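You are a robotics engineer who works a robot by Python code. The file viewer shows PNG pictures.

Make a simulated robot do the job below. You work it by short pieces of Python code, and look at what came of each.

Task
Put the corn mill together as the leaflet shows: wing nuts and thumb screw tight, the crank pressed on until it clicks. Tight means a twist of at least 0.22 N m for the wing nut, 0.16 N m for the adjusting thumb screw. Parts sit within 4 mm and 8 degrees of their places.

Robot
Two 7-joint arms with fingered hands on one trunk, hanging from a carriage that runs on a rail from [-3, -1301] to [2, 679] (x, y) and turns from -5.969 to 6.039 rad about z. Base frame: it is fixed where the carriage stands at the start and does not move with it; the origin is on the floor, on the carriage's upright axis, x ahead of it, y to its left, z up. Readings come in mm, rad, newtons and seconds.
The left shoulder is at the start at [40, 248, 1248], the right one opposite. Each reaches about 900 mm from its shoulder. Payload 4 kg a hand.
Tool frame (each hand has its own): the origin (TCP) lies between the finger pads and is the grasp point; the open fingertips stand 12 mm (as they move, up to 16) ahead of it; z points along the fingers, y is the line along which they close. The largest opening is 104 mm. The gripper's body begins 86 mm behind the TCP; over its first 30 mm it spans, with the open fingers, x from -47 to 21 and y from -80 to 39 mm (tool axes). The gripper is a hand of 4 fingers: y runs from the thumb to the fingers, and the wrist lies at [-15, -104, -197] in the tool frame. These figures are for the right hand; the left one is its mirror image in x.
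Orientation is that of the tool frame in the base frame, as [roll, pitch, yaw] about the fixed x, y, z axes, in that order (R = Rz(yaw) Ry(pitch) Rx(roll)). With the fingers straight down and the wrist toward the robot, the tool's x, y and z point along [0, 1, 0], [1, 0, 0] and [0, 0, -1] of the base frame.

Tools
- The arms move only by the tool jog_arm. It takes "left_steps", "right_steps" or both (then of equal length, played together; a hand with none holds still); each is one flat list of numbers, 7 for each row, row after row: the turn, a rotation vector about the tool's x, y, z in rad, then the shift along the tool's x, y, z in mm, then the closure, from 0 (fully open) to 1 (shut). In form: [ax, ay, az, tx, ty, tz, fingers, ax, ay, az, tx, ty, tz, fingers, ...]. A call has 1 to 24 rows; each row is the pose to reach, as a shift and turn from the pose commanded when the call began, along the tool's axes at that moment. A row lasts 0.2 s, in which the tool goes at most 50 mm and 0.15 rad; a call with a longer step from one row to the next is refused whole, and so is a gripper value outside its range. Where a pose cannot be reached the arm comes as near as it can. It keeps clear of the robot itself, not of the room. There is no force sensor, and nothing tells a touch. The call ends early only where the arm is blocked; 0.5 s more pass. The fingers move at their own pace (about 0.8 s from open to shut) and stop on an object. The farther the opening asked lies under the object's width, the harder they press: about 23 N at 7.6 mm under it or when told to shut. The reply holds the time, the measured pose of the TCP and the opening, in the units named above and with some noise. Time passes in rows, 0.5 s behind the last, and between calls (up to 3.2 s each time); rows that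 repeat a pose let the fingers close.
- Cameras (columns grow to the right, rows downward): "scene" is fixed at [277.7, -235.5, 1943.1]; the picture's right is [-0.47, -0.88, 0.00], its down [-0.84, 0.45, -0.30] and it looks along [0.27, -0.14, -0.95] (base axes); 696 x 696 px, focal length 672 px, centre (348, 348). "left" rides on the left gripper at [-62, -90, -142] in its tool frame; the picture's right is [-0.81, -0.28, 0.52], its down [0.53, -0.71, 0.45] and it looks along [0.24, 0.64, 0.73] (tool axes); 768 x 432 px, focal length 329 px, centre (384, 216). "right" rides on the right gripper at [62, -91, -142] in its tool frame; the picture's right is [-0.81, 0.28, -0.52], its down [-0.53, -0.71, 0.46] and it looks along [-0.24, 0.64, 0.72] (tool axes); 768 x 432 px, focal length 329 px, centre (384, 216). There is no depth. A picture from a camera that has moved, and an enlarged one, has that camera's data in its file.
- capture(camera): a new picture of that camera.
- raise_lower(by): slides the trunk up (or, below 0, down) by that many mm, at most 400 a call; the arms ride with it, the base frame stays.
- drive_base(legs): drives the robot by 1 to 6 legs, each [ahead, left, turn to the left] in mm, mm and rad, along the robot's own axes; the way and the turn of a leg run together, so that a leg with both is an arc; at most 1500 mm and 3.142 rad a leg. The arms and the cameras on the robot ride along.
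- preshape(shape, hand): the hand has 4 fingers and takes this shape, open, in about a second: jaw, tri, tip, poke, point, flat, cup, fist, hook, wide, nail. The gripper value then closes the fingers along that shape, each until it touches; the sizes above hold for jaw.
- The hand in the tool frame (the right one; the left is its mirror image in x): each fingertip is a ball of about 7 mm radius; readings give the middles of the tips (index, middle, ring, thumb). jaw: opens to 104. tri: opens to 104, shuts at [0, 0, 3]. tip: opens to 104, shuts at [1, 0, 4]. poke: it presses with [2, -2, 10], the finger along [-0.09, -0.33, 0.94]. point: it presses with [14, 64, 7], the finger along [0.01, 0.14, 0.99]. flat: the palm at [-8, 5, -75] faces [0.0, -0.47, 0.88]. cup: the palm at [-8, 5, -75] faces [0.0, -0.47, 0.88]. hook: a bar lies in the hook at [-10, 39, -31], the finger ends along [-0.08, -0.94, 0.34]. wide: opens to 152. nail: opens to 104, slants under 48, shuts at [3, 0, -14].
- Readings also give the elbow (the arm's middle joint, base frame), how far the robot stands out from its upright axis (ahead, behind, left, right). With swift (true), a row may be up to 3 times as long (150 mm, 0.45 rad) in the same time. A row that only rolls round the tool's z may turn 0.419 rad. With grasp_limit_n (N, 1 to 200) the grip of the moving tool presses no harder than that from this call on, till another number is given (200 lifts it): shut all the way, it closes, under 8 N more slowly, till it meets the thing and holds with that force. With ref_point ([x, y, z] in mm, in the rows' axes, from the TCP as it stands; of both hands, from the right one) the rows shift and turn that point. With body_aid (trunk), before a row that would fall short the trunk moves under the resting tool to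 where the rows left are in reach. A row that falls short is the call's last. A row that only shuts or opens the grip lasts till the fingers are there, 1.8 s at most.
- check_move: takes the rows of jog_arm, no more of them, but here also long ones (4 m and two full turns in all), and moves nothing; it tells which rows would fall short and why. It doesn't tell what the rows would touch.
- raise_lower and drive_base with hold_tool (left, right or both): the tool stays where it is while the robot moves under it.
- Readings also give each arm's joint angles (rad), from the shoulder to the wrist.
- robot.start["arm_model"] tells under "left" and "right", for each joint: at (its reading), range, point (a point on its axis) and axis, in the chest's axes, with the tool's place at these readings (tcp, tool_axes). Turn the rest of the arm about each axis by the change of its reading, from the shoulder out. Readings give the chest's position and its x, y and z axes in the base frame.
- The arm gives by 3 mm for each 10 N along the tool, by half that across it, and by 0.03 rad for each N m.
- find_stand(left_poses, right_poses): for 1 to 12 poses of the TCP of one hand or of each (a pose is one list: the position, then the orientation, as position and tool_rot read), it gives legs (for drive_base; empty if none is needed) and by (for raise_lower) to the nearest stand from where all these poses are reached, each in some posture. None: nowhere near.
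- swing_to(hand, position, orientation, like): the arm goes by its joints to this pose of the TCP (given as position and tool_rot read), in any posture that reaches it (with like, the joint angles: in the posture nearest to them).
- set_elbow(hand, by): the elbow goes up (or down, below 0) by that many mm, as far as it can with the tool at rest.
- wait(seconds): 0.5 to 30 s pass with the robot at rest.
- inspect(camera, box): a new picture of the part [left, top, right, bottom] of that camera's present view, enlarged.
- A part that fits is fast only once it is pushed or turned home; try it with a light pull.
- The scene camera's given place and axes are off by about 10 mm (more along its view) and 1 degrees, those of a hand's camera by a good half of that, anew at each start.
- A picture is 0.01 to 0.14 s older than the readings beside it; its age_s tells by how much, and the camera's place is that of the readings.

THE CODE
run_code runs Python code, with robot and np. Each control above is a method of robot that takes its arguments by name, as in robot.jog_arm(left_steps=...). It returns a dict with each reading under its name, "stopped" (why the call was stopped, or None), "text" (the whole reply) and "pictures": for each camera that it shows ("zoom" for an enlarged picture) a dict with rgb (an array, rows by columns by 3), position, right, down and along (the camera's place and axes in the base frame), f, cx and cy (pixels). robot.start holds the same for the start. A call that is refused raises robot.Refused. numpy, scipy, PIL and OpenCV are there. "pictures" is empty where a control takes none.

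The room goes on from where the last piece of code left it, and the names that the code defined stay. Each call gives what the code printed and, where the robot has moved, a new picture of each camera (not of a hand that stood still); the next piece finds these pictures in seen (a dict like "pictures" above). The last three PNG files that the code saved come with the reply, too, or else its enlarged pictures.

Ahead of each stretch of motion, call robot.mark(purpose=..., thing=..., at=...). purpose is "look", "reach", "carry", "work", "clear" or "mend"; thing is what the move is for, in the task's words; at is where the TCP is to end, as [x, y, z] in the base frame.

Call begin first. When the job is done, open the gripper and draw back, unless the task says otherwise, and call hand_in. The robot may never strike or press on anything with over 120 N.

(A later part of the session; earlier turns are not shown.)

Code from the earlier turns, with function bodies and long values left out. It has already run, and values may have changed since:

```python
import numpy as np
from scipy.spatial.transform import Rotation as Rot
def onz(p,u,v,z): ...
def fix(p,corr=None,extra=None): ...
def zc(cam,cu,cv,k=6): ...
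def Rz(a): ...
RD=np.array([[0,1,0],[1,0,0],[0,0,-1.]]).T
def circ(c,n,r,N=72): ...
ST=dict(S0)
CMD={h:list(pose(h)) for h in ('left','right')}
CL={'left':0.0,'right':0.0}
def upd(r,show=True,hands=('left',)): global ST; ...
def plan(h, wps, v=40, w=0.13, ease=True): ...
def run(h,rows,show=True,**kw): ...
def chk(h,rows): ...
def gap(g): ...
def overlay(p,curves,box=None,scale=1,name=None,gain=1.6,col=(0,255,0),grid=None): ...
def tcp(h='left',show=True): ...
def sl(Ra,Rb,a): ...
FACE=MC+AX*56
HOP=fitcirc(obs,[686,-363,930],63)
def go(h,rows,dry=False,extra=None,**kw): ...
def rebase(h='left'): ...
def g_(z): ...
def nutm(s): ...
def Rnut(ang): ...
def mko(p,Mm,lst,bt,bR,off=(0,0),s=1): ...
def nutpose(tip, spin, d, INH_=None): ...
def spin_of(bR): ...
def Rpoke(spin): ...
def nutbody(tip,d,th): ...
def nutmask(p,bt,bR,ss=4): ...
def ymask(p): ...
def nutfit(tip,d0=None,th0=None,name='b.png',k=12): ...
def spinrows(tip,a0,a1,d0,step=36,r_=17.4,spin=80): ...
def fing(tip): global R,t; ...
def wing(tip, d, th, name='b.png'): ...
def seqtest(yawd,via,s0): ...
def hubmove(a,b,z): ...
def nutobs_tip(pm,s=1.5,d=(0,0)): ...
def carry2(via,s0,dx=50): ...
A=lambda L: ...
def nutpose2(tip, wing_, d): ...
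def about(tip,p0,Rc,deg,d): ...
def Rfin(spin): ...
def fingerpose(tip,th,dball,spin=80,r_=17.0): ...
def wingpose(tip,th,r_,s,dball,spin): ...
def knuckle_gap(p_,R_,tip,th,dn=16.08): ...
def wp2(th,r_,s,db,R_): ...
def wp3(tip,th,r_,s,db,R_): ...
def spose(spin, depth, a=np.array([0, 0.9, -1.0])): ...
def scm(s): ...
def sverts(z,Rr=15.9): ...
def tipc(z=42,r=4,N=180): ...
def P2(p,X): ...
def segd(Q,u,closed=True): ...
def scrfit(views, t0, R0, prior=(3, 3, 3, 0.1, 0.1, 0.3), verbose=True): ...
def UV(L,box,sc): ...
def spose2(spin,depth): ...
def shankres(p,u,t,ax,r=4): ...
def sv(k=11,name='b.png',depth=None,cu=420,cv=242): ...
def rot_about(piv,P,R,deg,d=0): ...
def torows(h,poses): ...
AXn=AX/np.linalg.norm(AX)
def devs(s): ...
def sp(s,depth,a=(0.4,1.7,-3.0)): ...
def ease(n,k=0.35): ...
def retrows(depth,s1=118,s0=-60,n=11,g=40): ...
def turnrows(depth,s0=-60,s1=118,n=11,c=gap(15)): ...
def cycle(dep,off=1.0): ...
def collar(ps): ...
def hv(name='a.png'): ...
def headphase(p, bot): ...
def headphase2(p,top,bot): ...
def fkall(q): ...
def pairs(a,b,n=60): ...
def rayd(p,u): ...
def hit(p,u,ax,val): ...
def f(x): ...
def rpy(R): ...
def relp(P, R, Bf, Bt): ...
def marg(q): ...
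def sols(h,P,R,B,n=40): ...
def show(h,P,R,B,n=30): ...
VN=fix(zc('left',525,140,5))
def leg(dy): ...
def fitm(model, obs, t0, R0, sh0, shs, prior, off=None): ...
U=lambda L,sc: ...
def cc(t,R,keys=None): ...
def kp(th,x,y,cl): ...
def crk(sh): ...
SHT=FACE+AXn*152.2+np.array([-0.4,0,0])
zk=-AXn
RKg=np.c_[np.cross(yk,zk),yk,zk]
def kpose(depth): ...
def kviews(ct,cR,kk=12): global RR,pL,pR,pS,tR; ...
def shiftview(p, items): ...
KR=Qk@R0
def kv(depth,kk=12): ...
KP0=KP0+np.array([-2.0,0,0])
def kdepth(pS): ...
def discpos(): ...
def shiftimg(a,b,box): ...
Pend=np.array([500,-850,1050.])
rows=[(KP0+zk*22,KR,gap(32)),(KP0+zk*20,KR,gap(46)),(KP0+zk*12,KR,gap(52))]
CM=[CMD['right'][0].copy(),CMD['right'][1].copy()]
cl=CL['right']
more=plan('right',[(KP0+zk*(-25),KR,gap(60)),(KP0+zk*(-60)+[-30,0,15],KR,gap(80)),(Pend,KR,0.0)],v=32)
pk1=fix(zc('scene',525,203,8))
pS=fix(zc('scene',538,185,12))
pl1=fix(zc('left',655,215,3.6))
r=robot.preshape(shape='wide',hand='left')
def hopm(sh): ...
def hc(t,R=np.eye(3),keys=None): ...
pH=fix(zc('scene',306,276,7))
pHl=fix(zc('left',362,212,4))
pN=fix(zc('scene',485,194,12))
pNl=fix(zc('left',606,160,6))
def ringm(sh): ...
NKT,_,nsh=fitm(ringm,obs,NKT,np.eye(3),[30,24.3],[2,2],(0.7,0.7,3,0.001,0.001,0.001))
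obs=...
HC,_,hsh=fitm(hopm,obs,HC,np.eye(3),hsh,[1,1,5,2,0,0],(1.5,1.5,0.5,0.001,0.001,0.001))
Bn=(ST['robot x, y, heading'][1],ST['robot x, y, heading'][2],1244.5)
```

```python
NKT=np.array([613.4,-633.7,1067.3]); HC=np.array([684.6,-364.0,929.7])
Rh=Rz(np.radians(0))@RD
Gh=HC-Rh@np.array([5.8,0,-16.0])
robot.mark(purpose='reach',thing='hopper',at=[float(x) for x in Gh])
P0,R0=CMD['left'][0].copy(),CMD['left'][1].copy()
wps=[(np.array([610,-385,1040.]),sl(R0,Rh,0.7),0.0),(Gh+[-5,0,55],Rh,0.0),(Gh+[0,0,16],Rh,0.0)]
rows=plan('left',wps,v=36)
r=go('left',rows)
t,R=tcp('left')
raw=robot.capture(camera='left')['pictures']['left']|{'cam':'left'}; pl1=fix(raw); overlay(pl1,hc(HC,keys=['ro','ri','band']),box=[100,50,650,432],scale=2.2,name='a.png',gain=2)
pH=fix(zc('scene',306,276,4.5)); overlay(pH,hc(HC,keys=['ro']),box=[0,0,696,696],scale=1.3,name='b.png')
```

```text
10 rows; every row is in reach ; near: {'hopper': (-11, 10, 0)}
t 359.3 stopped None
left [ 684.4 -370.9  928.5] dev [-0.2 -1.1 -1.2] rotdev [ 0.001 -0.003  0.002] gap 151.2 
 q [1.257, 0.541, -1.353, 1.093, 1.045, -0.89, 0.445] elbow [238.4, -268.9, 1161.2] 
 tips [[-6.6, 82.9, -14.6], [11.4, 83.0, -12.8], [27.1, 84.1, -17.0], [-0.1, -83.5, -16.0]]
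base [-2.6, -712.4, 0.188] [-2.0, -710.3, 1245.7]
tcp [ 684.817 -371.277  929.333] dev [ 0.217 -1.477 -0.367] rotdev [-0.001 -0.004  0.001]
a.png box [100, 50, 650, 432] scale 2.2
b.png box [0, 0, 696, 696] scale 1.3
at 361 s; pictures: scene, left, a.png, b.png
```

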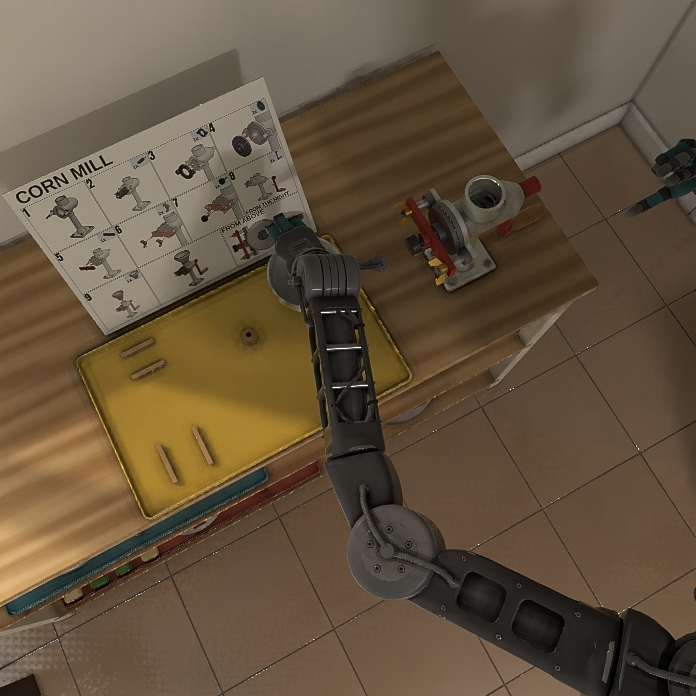

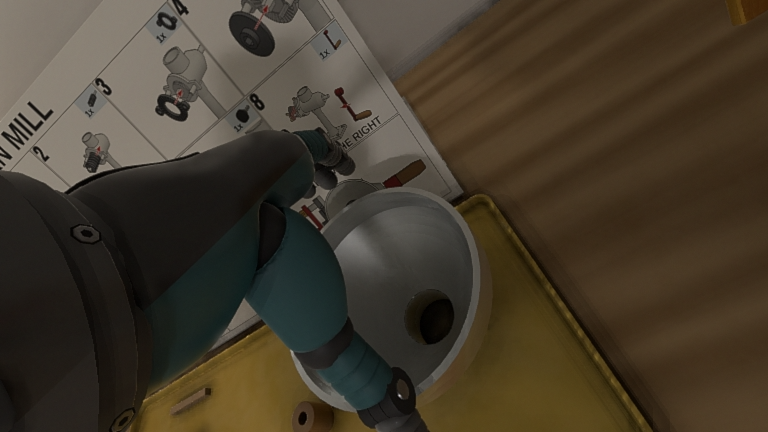

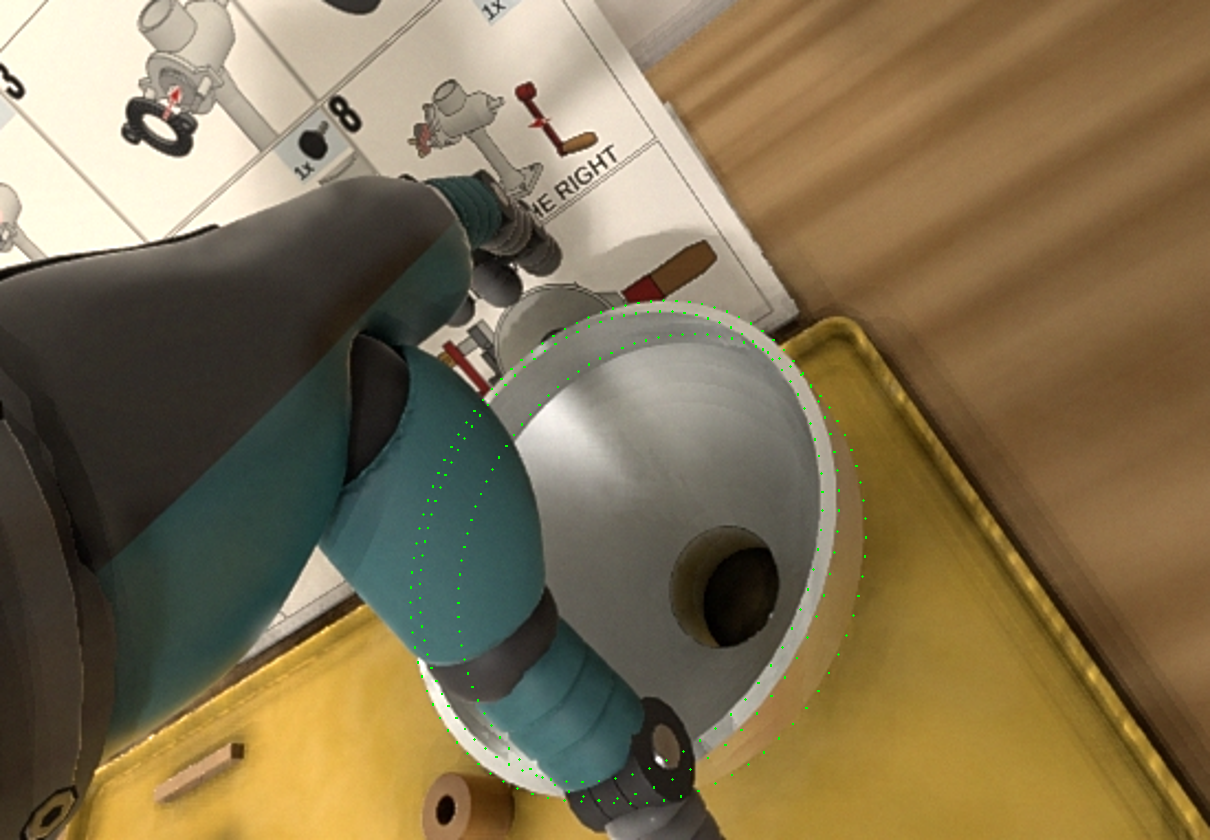

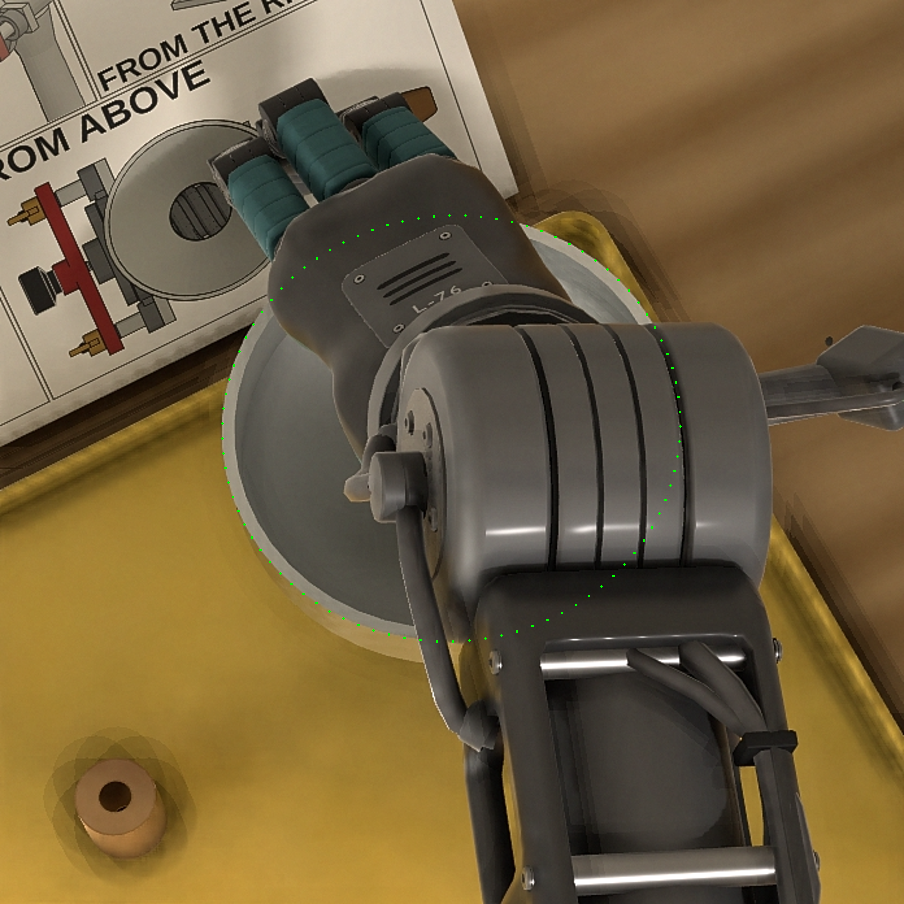

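```python
gw=lambda g: 1-g/152.
Gc=Gh+np.array([0,1.2,0.3])
rows=[(Gc+[0,0,11],Rh,0.0),(Gc+[0,0,4],Rh,gw(148)),(Gc,Rh,gw(140)),(Gc,Rh,gw(133)),(Gc,Rh,gw(126)),(Gc,Rh,gw(116)),(Gc,Rh,gw(110)),(Gc,Rh,gw(110))]
r=run('left',rows,grasp_limit_n=16)
t,R=tcp('left')
raw=robot.capture(camera='left')['pictures']['left']|{'cam':'left'}; pl1=fix(raw); overlay(pl1,hc(HC,keys=['ro','ri','band']),box=[100,50,650,432],scale=2.2,name='a.png',gain=2)
pH=fix(zc('scene',306,276,4.5)); overlay(pH,hc(HC,keys=['ro']),box=[0,0,696,696],scale=1.3,name='b.png')
```

```text
t 366.5 stopped None
left [ 684.5 -369.7  915. ] dev [-0.1 -1.1  1. ] rotdev [ 0.001 -0.006  0.002] gap 125.1 
 q [1.234, 0.536, -1.354, 1.077, 1.031, -0.864, 0.442] elbow [236.4, -266.2, 1151.8] 
 tips [[-5.9, 68.2, -3.5], [10.3, 68.5, -2.9], [28.5, 67.1, -4.0], [-0.8, -68.3, -3.7]]
base [-2.6, -712.4, 0.188] [-1.7, -710.2, 1245.7]
tcp [ 684.511 -369.457  913.751] dev [-0.089 -0.857 -0.249] rotdev [ 0.001 -0.006  0.003]
a.png box [100, 50, 650, 432] scale 2.2
b.png box [0, 0, 696, 696] scale 1.3
at 368 s; pictures: scene, left, a.png, b.png
```

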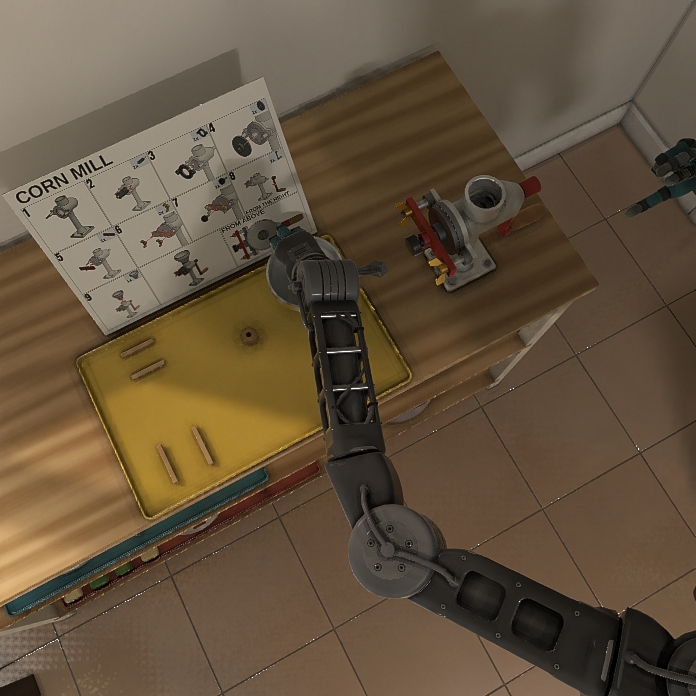

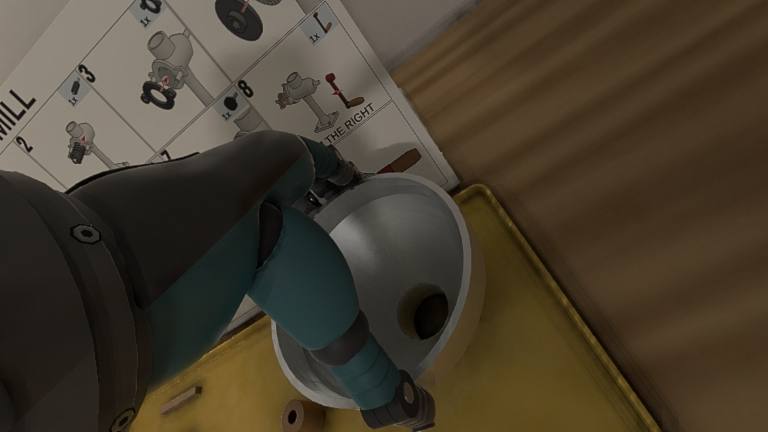

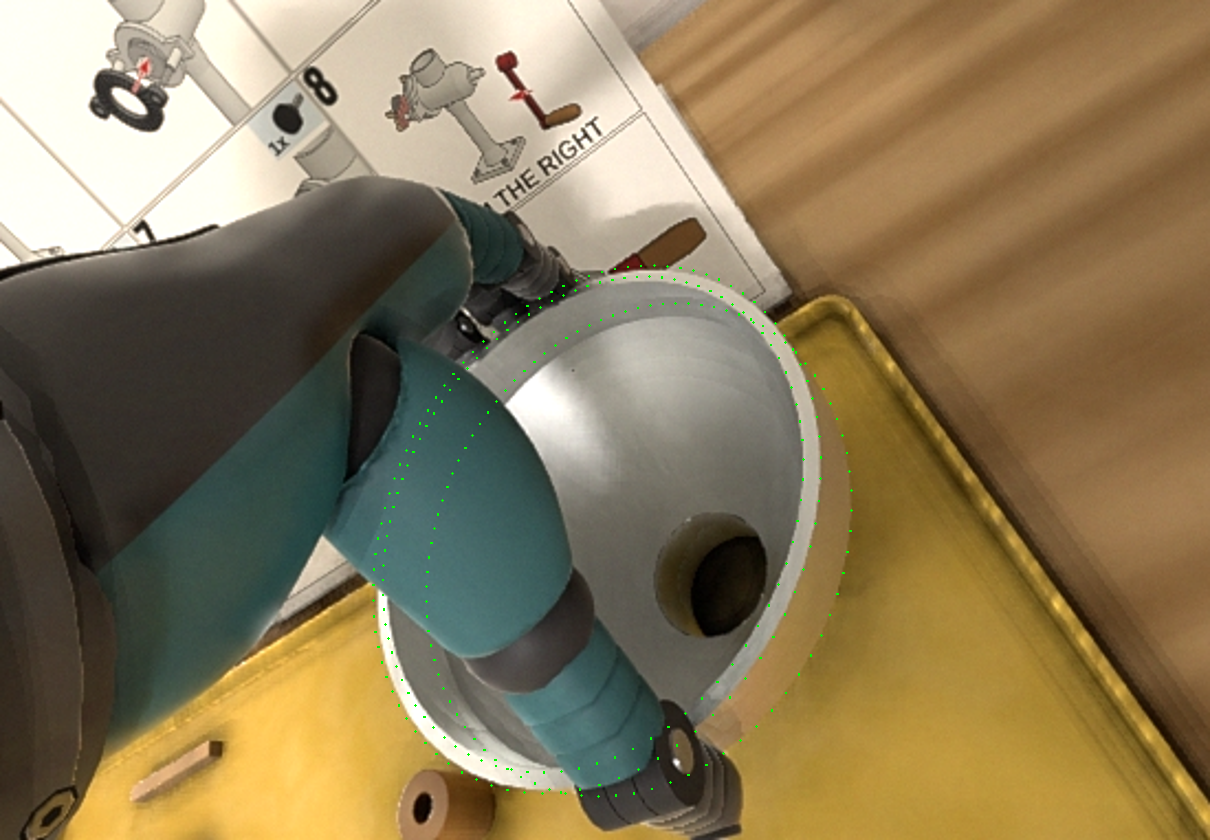

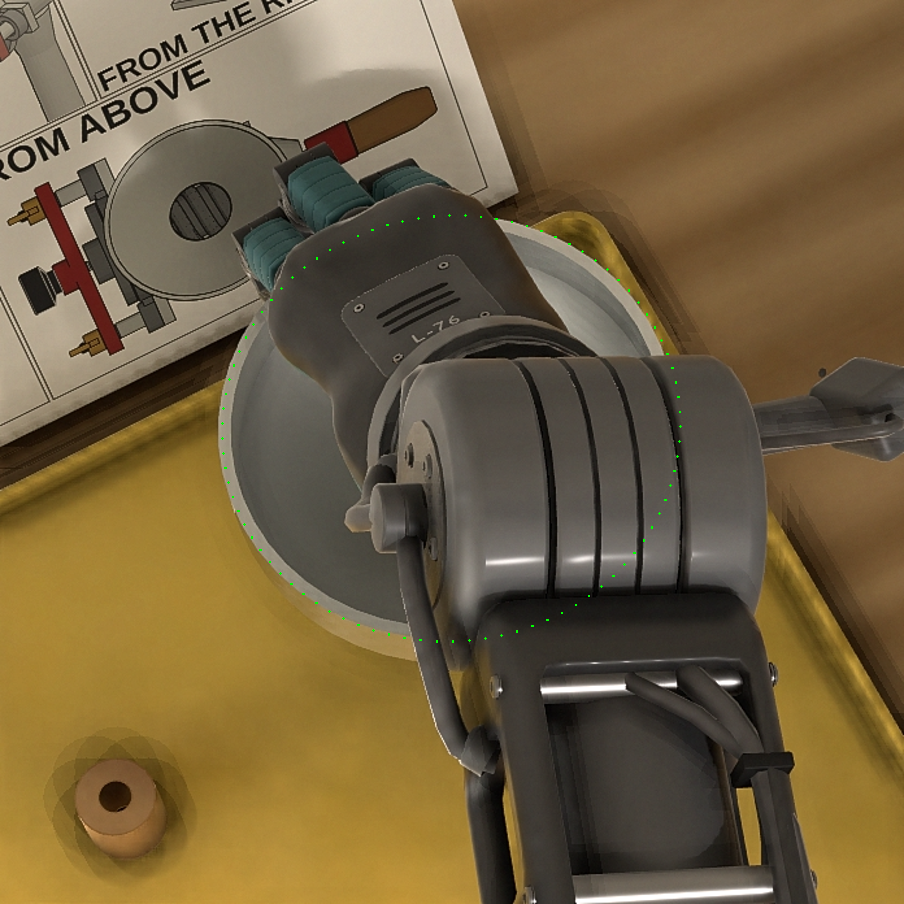

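```python
P0,R0=CMD['left'][0].copy(),CMD['left'][1].copy(); cH=CL['left']
Rn=Rz(np.radians(5))@RD
aH=np.array([6.3,0.3,-15.8]); HH=106.0
def hpose(h): return NKT+np.array([0,0,h+HH])-Rn@aH+np.array([0,1.0,0])
robot.mark(purpose='carry',thing='hopper',at=[float(x) for x in hpose(-20)])
wps=[(P0+[0,0,25],R0,cH),(P0+[-8,-15,150],R0,cH),(np.array([655,-450,1165.]),sl(R0,Rn,0.5),cH),(hpose(26)+[8,40,0],Rn,cH),(hpose(20),Rn,cH),(hpose(8),Rn,cH)]
rows=plan('left',wps,v=34)
print(np.array([x[0] for x in rows]).round(0)); print(chk('left',rows))
if chk('left',rows).startswith('every row'):
    r=run('left',rows)
t,R=tcp('left')
hb=t+R@aH
raw=robot.capture(camera='left')['pictures']['left']|{'cam':'left'}; pl1=fix(raw); overlay(pl1,hc(hb,keys=['ro','ri','band','sb'])+[circ(NKT,[0,0,1],30,90)],box=[100,50,650,432],scale=2.2,name='a.png',gain=2)
pH=fix(zc('scene',490,185,6)); overlay(pH,hc(hb,keys=['ro','band','sb'])+[circ(NKT,[0,0,1],30,90)],box=[0,0,696,696],scale=1.5,name='b.png',grid=50)
```

```text
[[ 685. -369.  933.]
 [ 684. -370.  968.]
 [ 682. -373. 1004.]
 [ 679. -378. 1038.]
 [ 676. -385. 1071.]
 [ 671. -399. 1106.]
 [ 664. -419. 1139.]
 [ 657. -443. 1162.]
 [ 650. -468. 1170.]
 [ 643. -501. 1176.]
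 [ 635. -537. 1180.]
 [ 627. -574. 1183.]
 [ 619. -610. 1183.]
 [ 614. -638. 1179.]
 [ 614. -639. 1166.]]
every row is in reach
left fingertips at the last pose, as now bent (base frame): [[682.0, -639.0, 1169.0], [681.0, -622.0, 1167.0], [676.0, -606.0, 1168.0], [545.0, -645.0, 1169.0]]
t 372.5 stopped None
left [ 613.8 -638.6 1164.2] dev [ 0.15   0.402 -1.3  ] rotdev [ 0.006 -0.001 -0.005] gap 124.2 
 q [1.641, 0.206, -1.344, 1.395, 1.03, -1.501, 1.035] elbow [298.1, -361.5, 1272.4] 
 tips [[-5.7, 68.0, -3.3], [10.3, 68.5, -2.9], [27.6, 64.5, -2.9], [-0.8, -68.3, -3.7]]
base [-2.6, -712.4, 0.188] [-2.2, -711.1, 1244.2]
tcp [ 612.635 -639.221 1163.943] dev [-1.015 -0.219 -1.557] rotdev [ 0.005  0.001 -0.006]
a.png box [100, 50, 650, 432] scale 2.2
b.png box [0, 0, 696, 696] scale 1.5
at 374 s; pictures: scene, left, a.png, b.png
```

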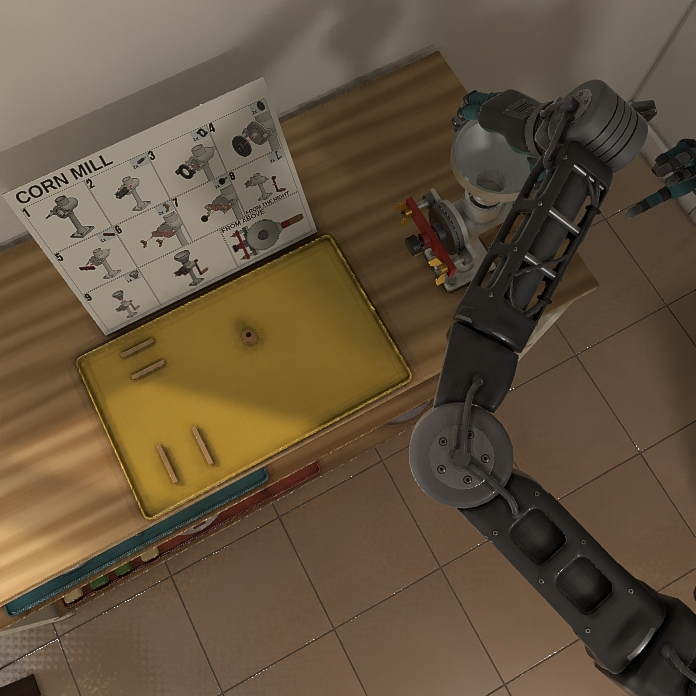

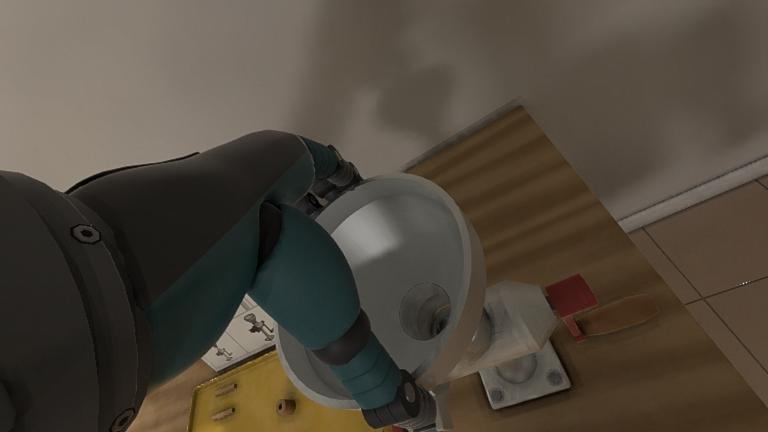

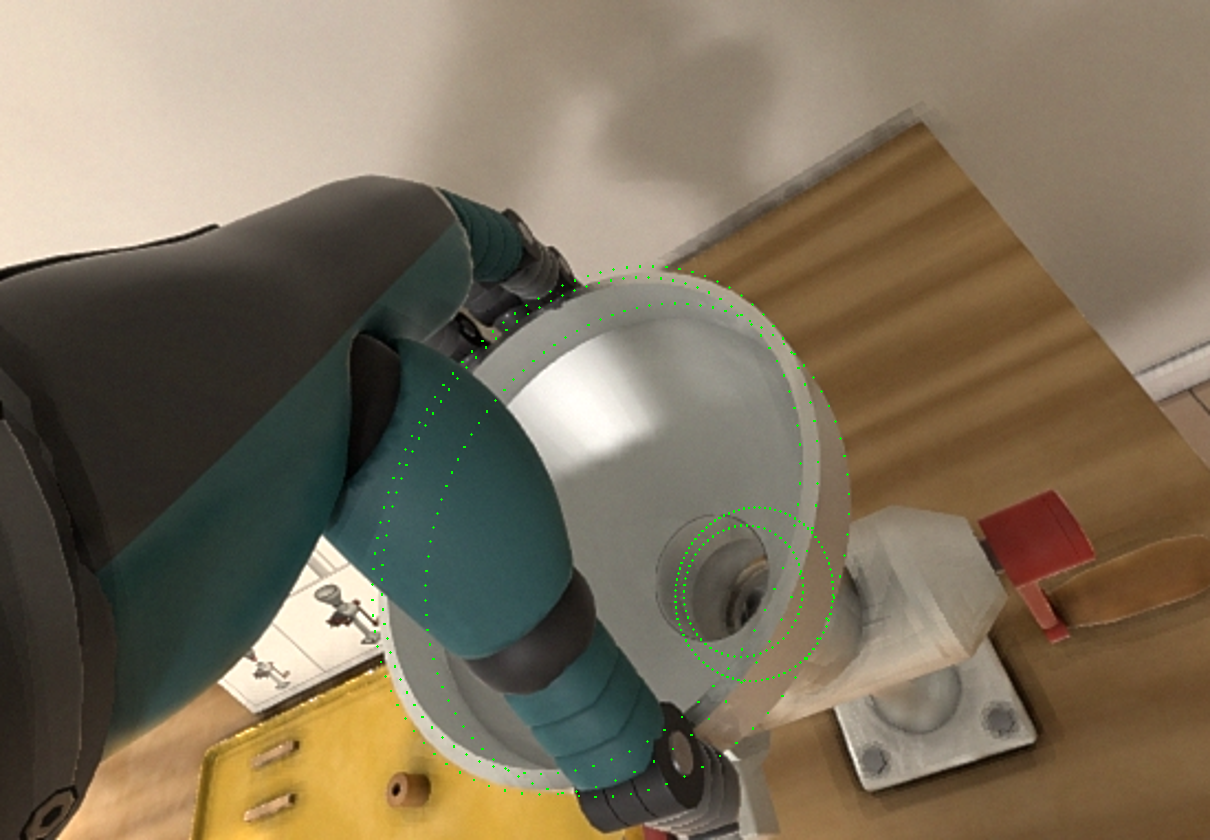

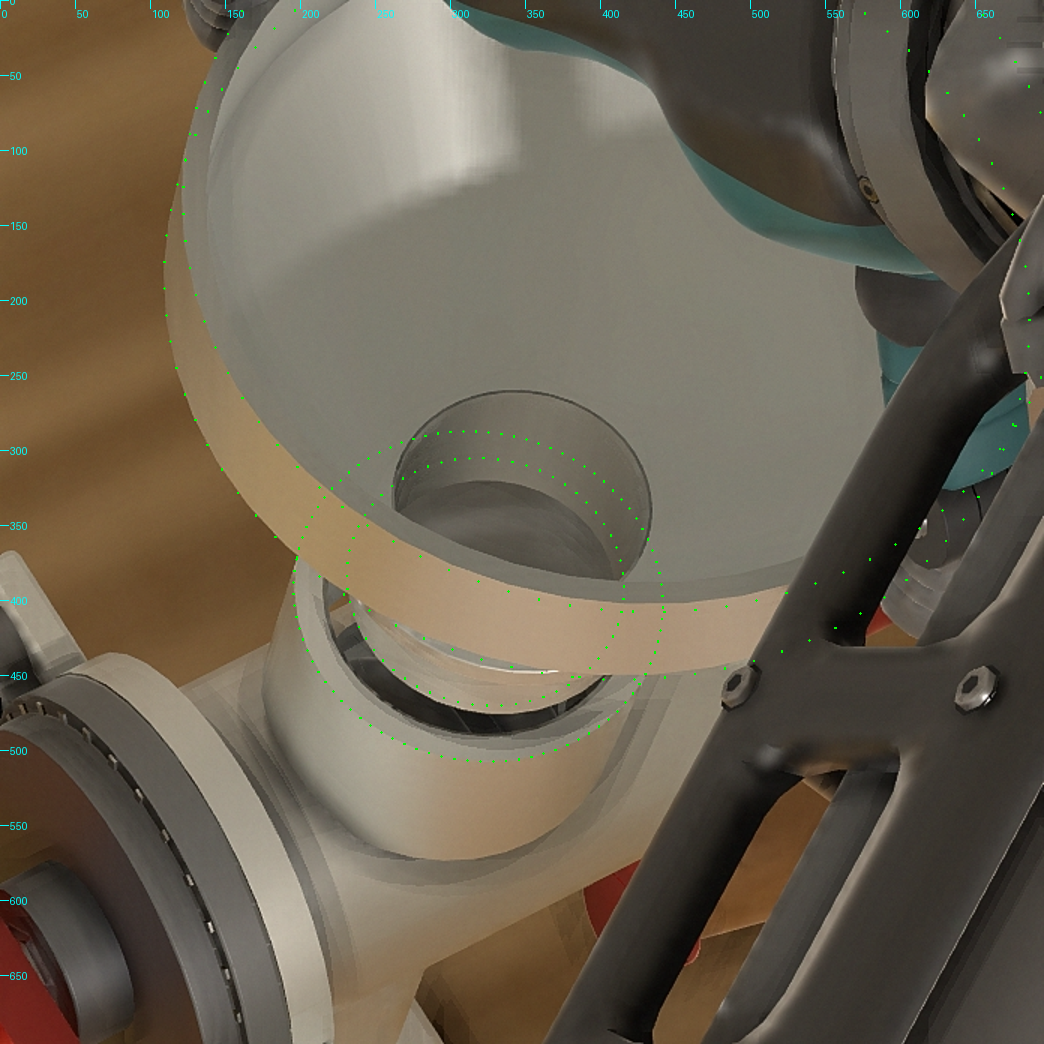

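```python
print(hb-NKT)
pZ=fix(zc('scene',486,192,12)); overlay(pZ,[circ(NKT,[0,0,1],30,60)],box=[0,0,696,696],scale=1.5,name='b.png',grid=50)
pY=fix(zc('left',440,315,5)); overlay(pY,[circ(NKT,[0,0,1],30,60),circ(NKT-[0,0,1.2],[0,0,1],24.6,60)],box=[0,0,768,432],scale=1.6,name='a.png',grid=50,gain=2.6)
```

```text
[ -0.962   0.71  112.472]
b.png box [0, 0, 696, 696] scale 1.5
a.png box [0, 0, 768, 432] scale 1.6
at 377 s; pictures: b.png, a.png
```

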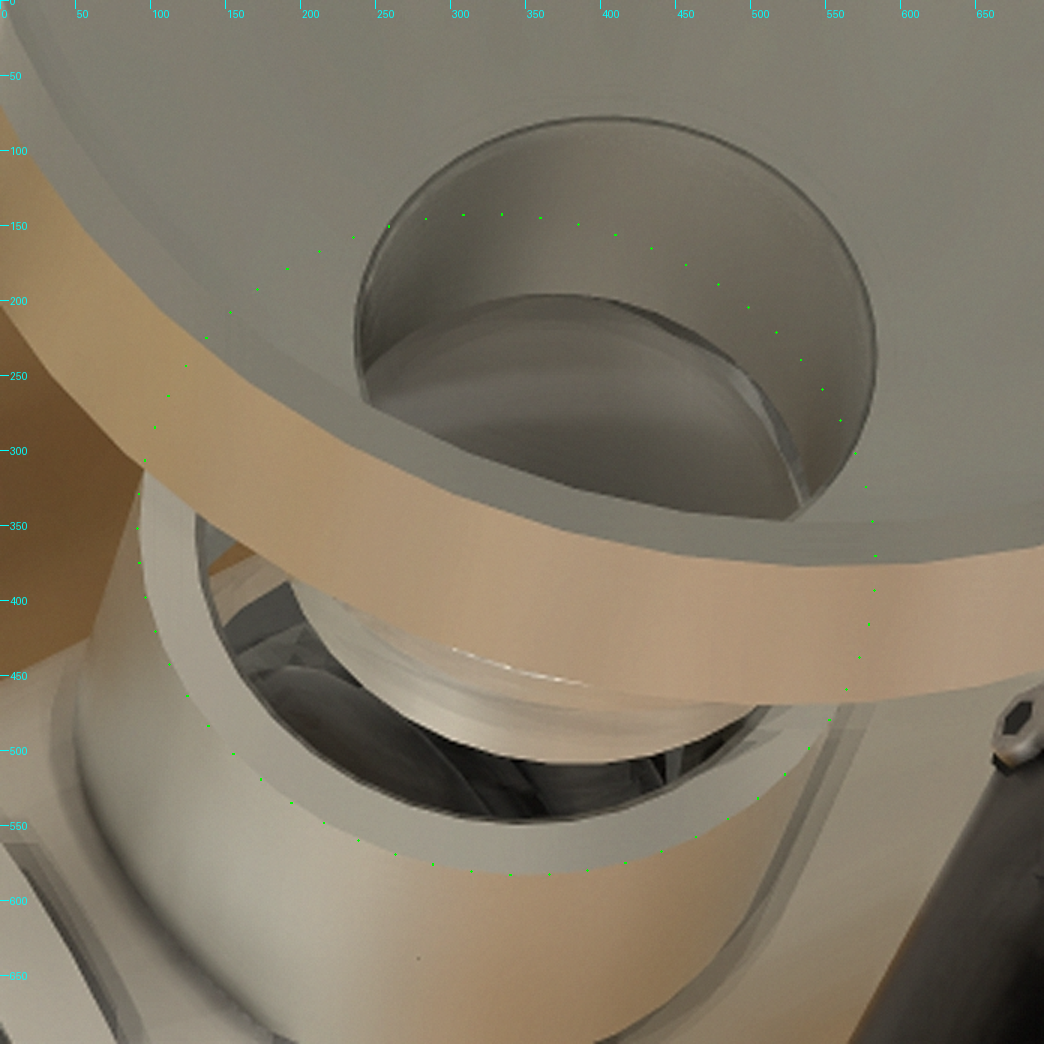

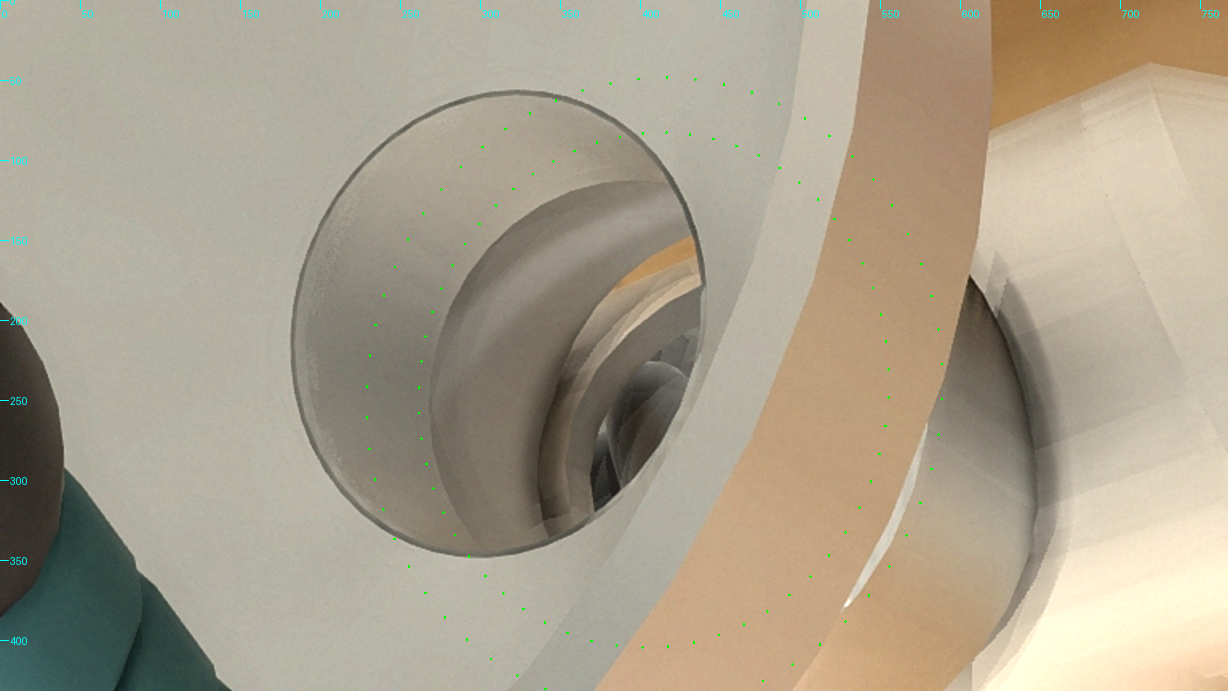

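```python
def hopm2(sh):
    Rit,hit_,Rib,Rs=sh; H=106.0
    return dict(ro=circ([0,0,0],[0,0,1],63.9,180),ri=circ([0,0,0],[0,0,1],60.3,180),band=circ([0,0,-19.8],[0,0,1],63.9,180),it=circ([0,0,-H+hit_],[0,0,1],Rit,120),ib=circ([0,0,-H],[0,0,1],Rib,120),sb=circ([0,0,-H],[0,0,1],Rs,120))
pT=fix(zc('scene',306,276,7))
obs=[(pT,'ro',U([(114,495),(150,335),(290,175),(530,101),(760,165),(900,320),(936,480),(880,680),(720,820),(520,865),(300,806),(160,660)],1.5),1),
(pT,'it',U([(560,547),(437,660),(678,660),(555,774),(470,578),(640,575)],1.5),1),(pT,'ib',U([(570,607),(450,705),(675,675),(490,638),(640,630)],1.5),1)]
t_,_,h2=fitm(hopm2,obs,HC,np.eye(3),[20,28,20,22.5],[2,8,2,0],(0.5,0.5,0.2,0.001,0.001,0.001)); print(t_,h2)
pW=fix(zc('scene',490,185,6))
obs=[(pW,'ro',U([(182,190),(195,300),(250,420),(380,537),(520,587),(660,603),(770,590),(200,110)],1.5),1.5),(pW,'band',U([(164,275),(195,420),(290,550),(420,630),(560,670),(680,674)],1.5),1.5),
(pZ,'it',U([(355,330),(385,228),(480,148),(605,116),(730,145),(830,228),(877,350),(850,462),(800,515)],1.5),1.5),(pZ,'ib',U([(365,368),(450,315),(555,294),(660,312),(745,365),(800,455)],1.5),1.5),
(pZ,'sb',U([(290,583),(325,650),(400,715),(500,753),(590,764),(680,750),(755,712)],1.5),1.5),
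(pY,'it',U([(291,345),(330,205),(420,115),(520,90),(620,125),(690,210),(705,280),(480,557),(350,495),(600,510)],1.6),8),(pY,'ib',U([(430,400),(455,300),(530,215),(640,181),(470,535)],1.6),8)]
th,Rh2,h3=fitm(hopm2,obs,hb,np.eye(3),h2,[0,0,0,1.5],(2,2,1.5,0.03,0.03,0.001)); print(th-NKT,h3)
bot=th-106*Rh2[:,2]; print('bottom-NKT',bot-NKT)
```

```text
d [ 0.06 -0.16  0.01] rot [ 0.02 -0.02 -0.  ] sd [0.139 0.096 0.195 0.001 0.001 0.001] rms 1.01
[ 684.658 -364.161  929.71 ] [20.158 27.856 20.031 22.5  ]
d [-0.14  0.53  1.71] rot [-1.39  1.19  0.  ] sd [0.261 0.254 0.521 0.002 0.002 0.001] rms 1.55
[ -1.098   1.243 114.181] [20.158 27.856 20.031 22.609]
bottom-NKT [-3.293 -1.331  8.235]
at 380 s; pictures: 1099_zoom.png, 1100_zoom.png
```

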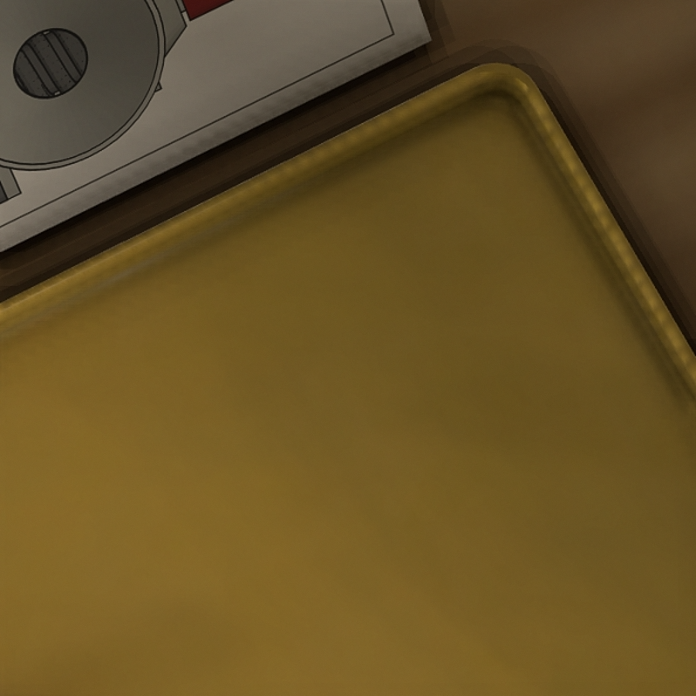

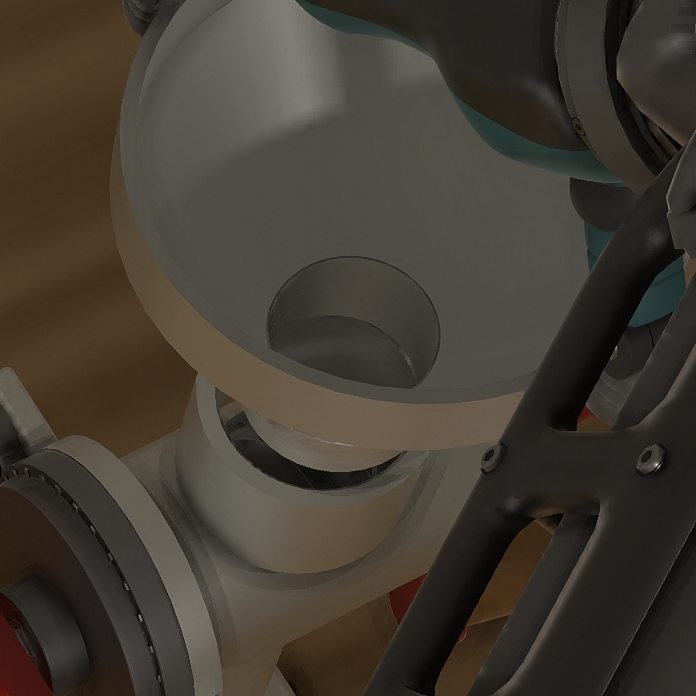

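```python
pZ2=fix(zc('scene',486,192,12))
s_bore=shiftimg(pZ,pZ2,(300,60,590,200)); s_rim=shiftimg(pZ,pZ2,(60,180,230,330)); print('bore',s_bore,'rim',s_rim)
cb=th-78*Rh2[:,2]; u0=P2(pZ,cb)[0]
dd=onz(pZ,u0[0]+s_bore[0],u0[1]+s_bore[1],cb[2])-cb; print('bore moved',dd)
b377=bot+np.array([0.39,-0.46,-1])*1.0
bnow=b377+dd*1.4
tilt=Rot.from_matrix(Rh2).as_rotvec()+np.array([dd[1],-dd[0],0])/66.
print('bottom now',bnow-NKT,'tilt',np.degrees(tilt))
P0,R0=CMD['left'][0].copy(),CMD['left'][1].copy()
Qh=Rot.from_rotvec(-0.8*tilt).as_matrix()
HP0=NKT+Qh@(P0-bnow); HR=Qh@R0
print('move',HP0+[0,0,7]-P0)
if np.linalg.norm((bnow-NKT)[:2])<8:
    rows=[((P0+HP0+[0,0,7])/2,sl(R0,HR,0.5),cH)]+[(HP0+[0,0,h],HR,cH) for h in (6,3,-1,-5,-10,-15)]
    r=run('left',rows)
    t,R=tcp('left')
pZ3=fix(zc('scene',490,190,7)); overlay(pZ3,hc(NKT+[0,0,106-15],keys=['ro','band'])+[circ(NKT,[0,0,1],30,60)],box=[0,0,696,696],scale=1.5,name='b.png')
```

```text
bore (2, -3, 0.97) rim (0, 2, 0.99)
bore moved [ 0.225 -0.415  0.   ]
bottom now [-2.588 -2.372  7.235] tilt [-1.752  0.992  0.001]
move [ 1.329  0.148 -0.303]
t 384.2 stopped None
left [ 613.7 -640.2 1144. ] dev [-1.279 -1.345  0.803] rotdev [-0.001  0.003  0.005] gap 123.8 
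 q [1.613, 0.208, -1.368, 1.415, 0.988, -1.489, 1.065] elbow [299.9, -362.0, 1261.0] 
 tips [[-5.8, 67.9, -3.4], [10.3, 68.5, -2.9], [27.8, 64.7, -1.9], [-0.8, -68.3, -3.7]]
base [-2.6, -712.4, 0.188] [-2.2, -711.0, 1244.2]
tcp [ 613.559 -639.467 1143.786] dev [-1.42  -0.612  0.589] rotdev [-0.005  0.004  0.006]
b.png box [0, 0, 696, 696] scale 1.5
at 385 s; pictures: scene, left, b.png
```

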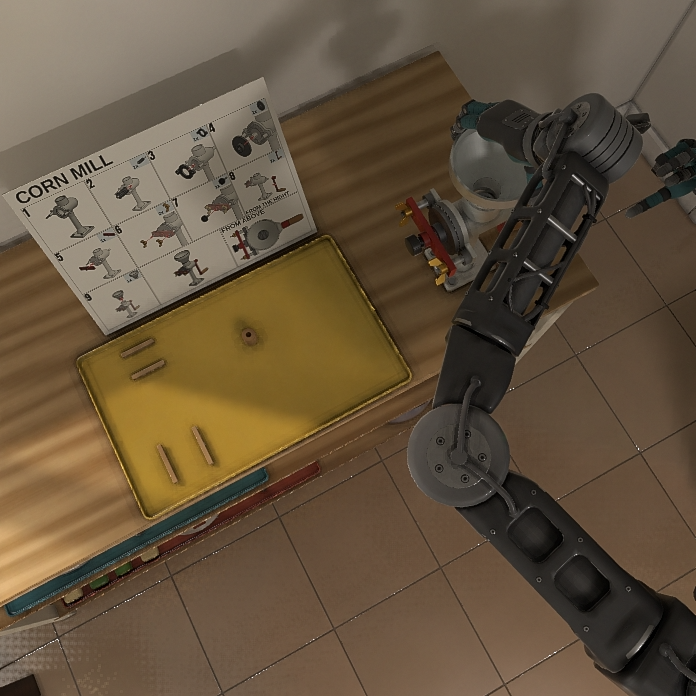

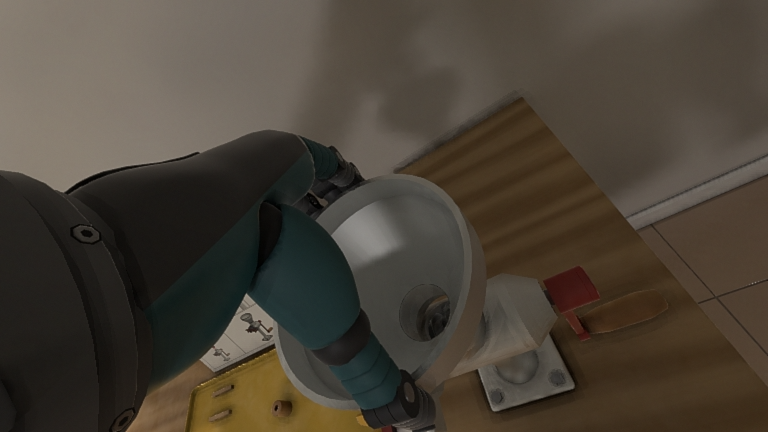

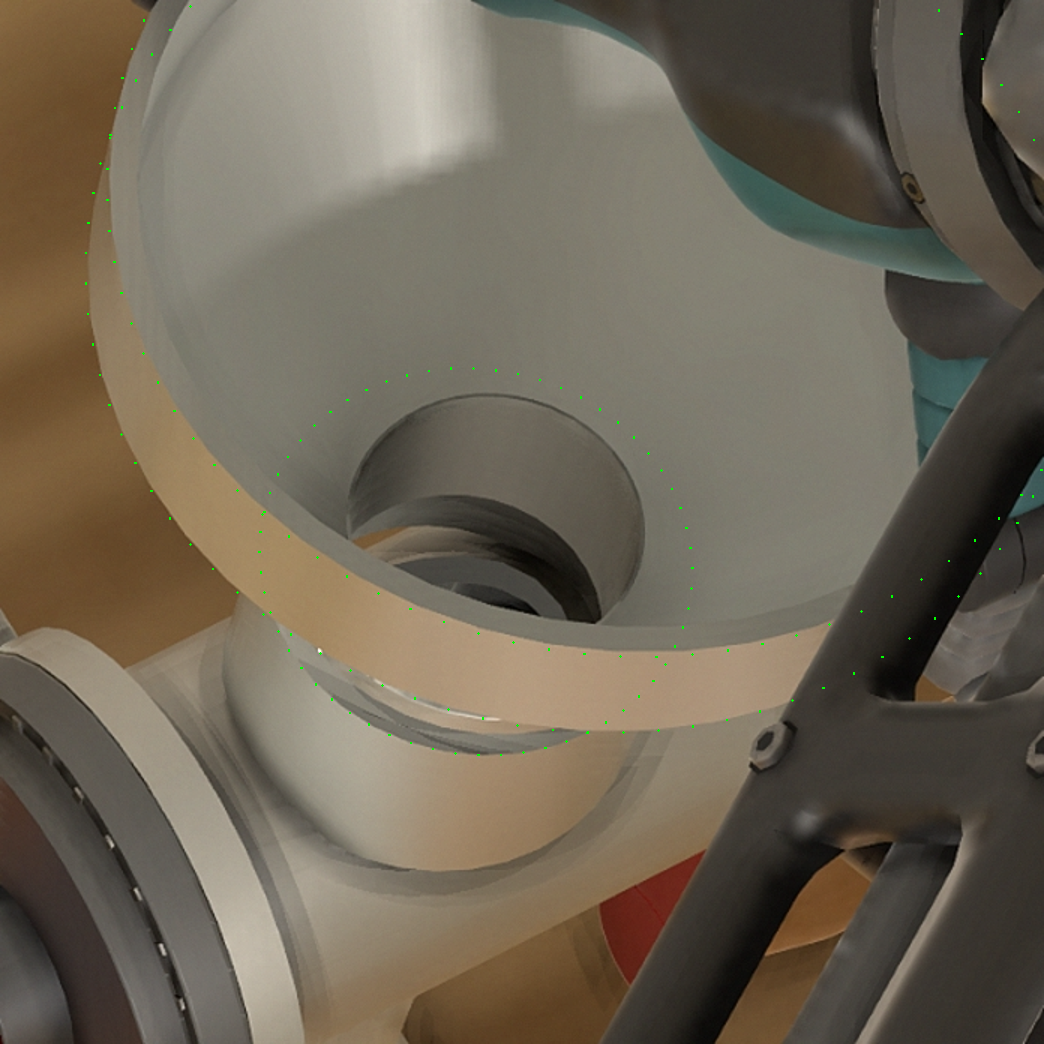

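```python
rows=[(HP0+[0.4,0.3,h],HR,cH) for h in (-18,-21,-24)]
r=run('left',rows)
t,R=tcp('left')
pZ3=fix(zc('scene',490,190,7)); overlay(pZ3,hc(NKT+[0,0,106-20],keys=['ro','band'])+[circ(NKT,[0,0,1],30,60)],box=[0,0,696,696],scale=1.5,name='b.png')
```

```text
t 387.6 stopped None
left [ 614.3 -638.2 1136.8] dev [-1.079  0.355  2.603] rotdev [-0.001  0.003  0.005] gap 123.8 
 q [1.602, 0.211, -1.374, 1.421, 0.977, -1.482, 1.068] elbow [302.1, -361.6, 1261.2] 
 tips [[-5.8, 69.4, -3.7], [10.3, 68.5, -2.9], [27.8, 64.7, -1.9], [-0.8, -68.3, -3.7]]
base [-2.6, -712.4, 0.188] [-2.1, -711.0, 1244.2]
tcp [ 613.917 -639.392 1135.766] dev [-1.462 -0.838  1.569] rotdev [-0.002  0.004  0.005]
b.png box [0, 0, 696, 696] scale 1.5
at 388 s; pictures: scene, left, b.png
```

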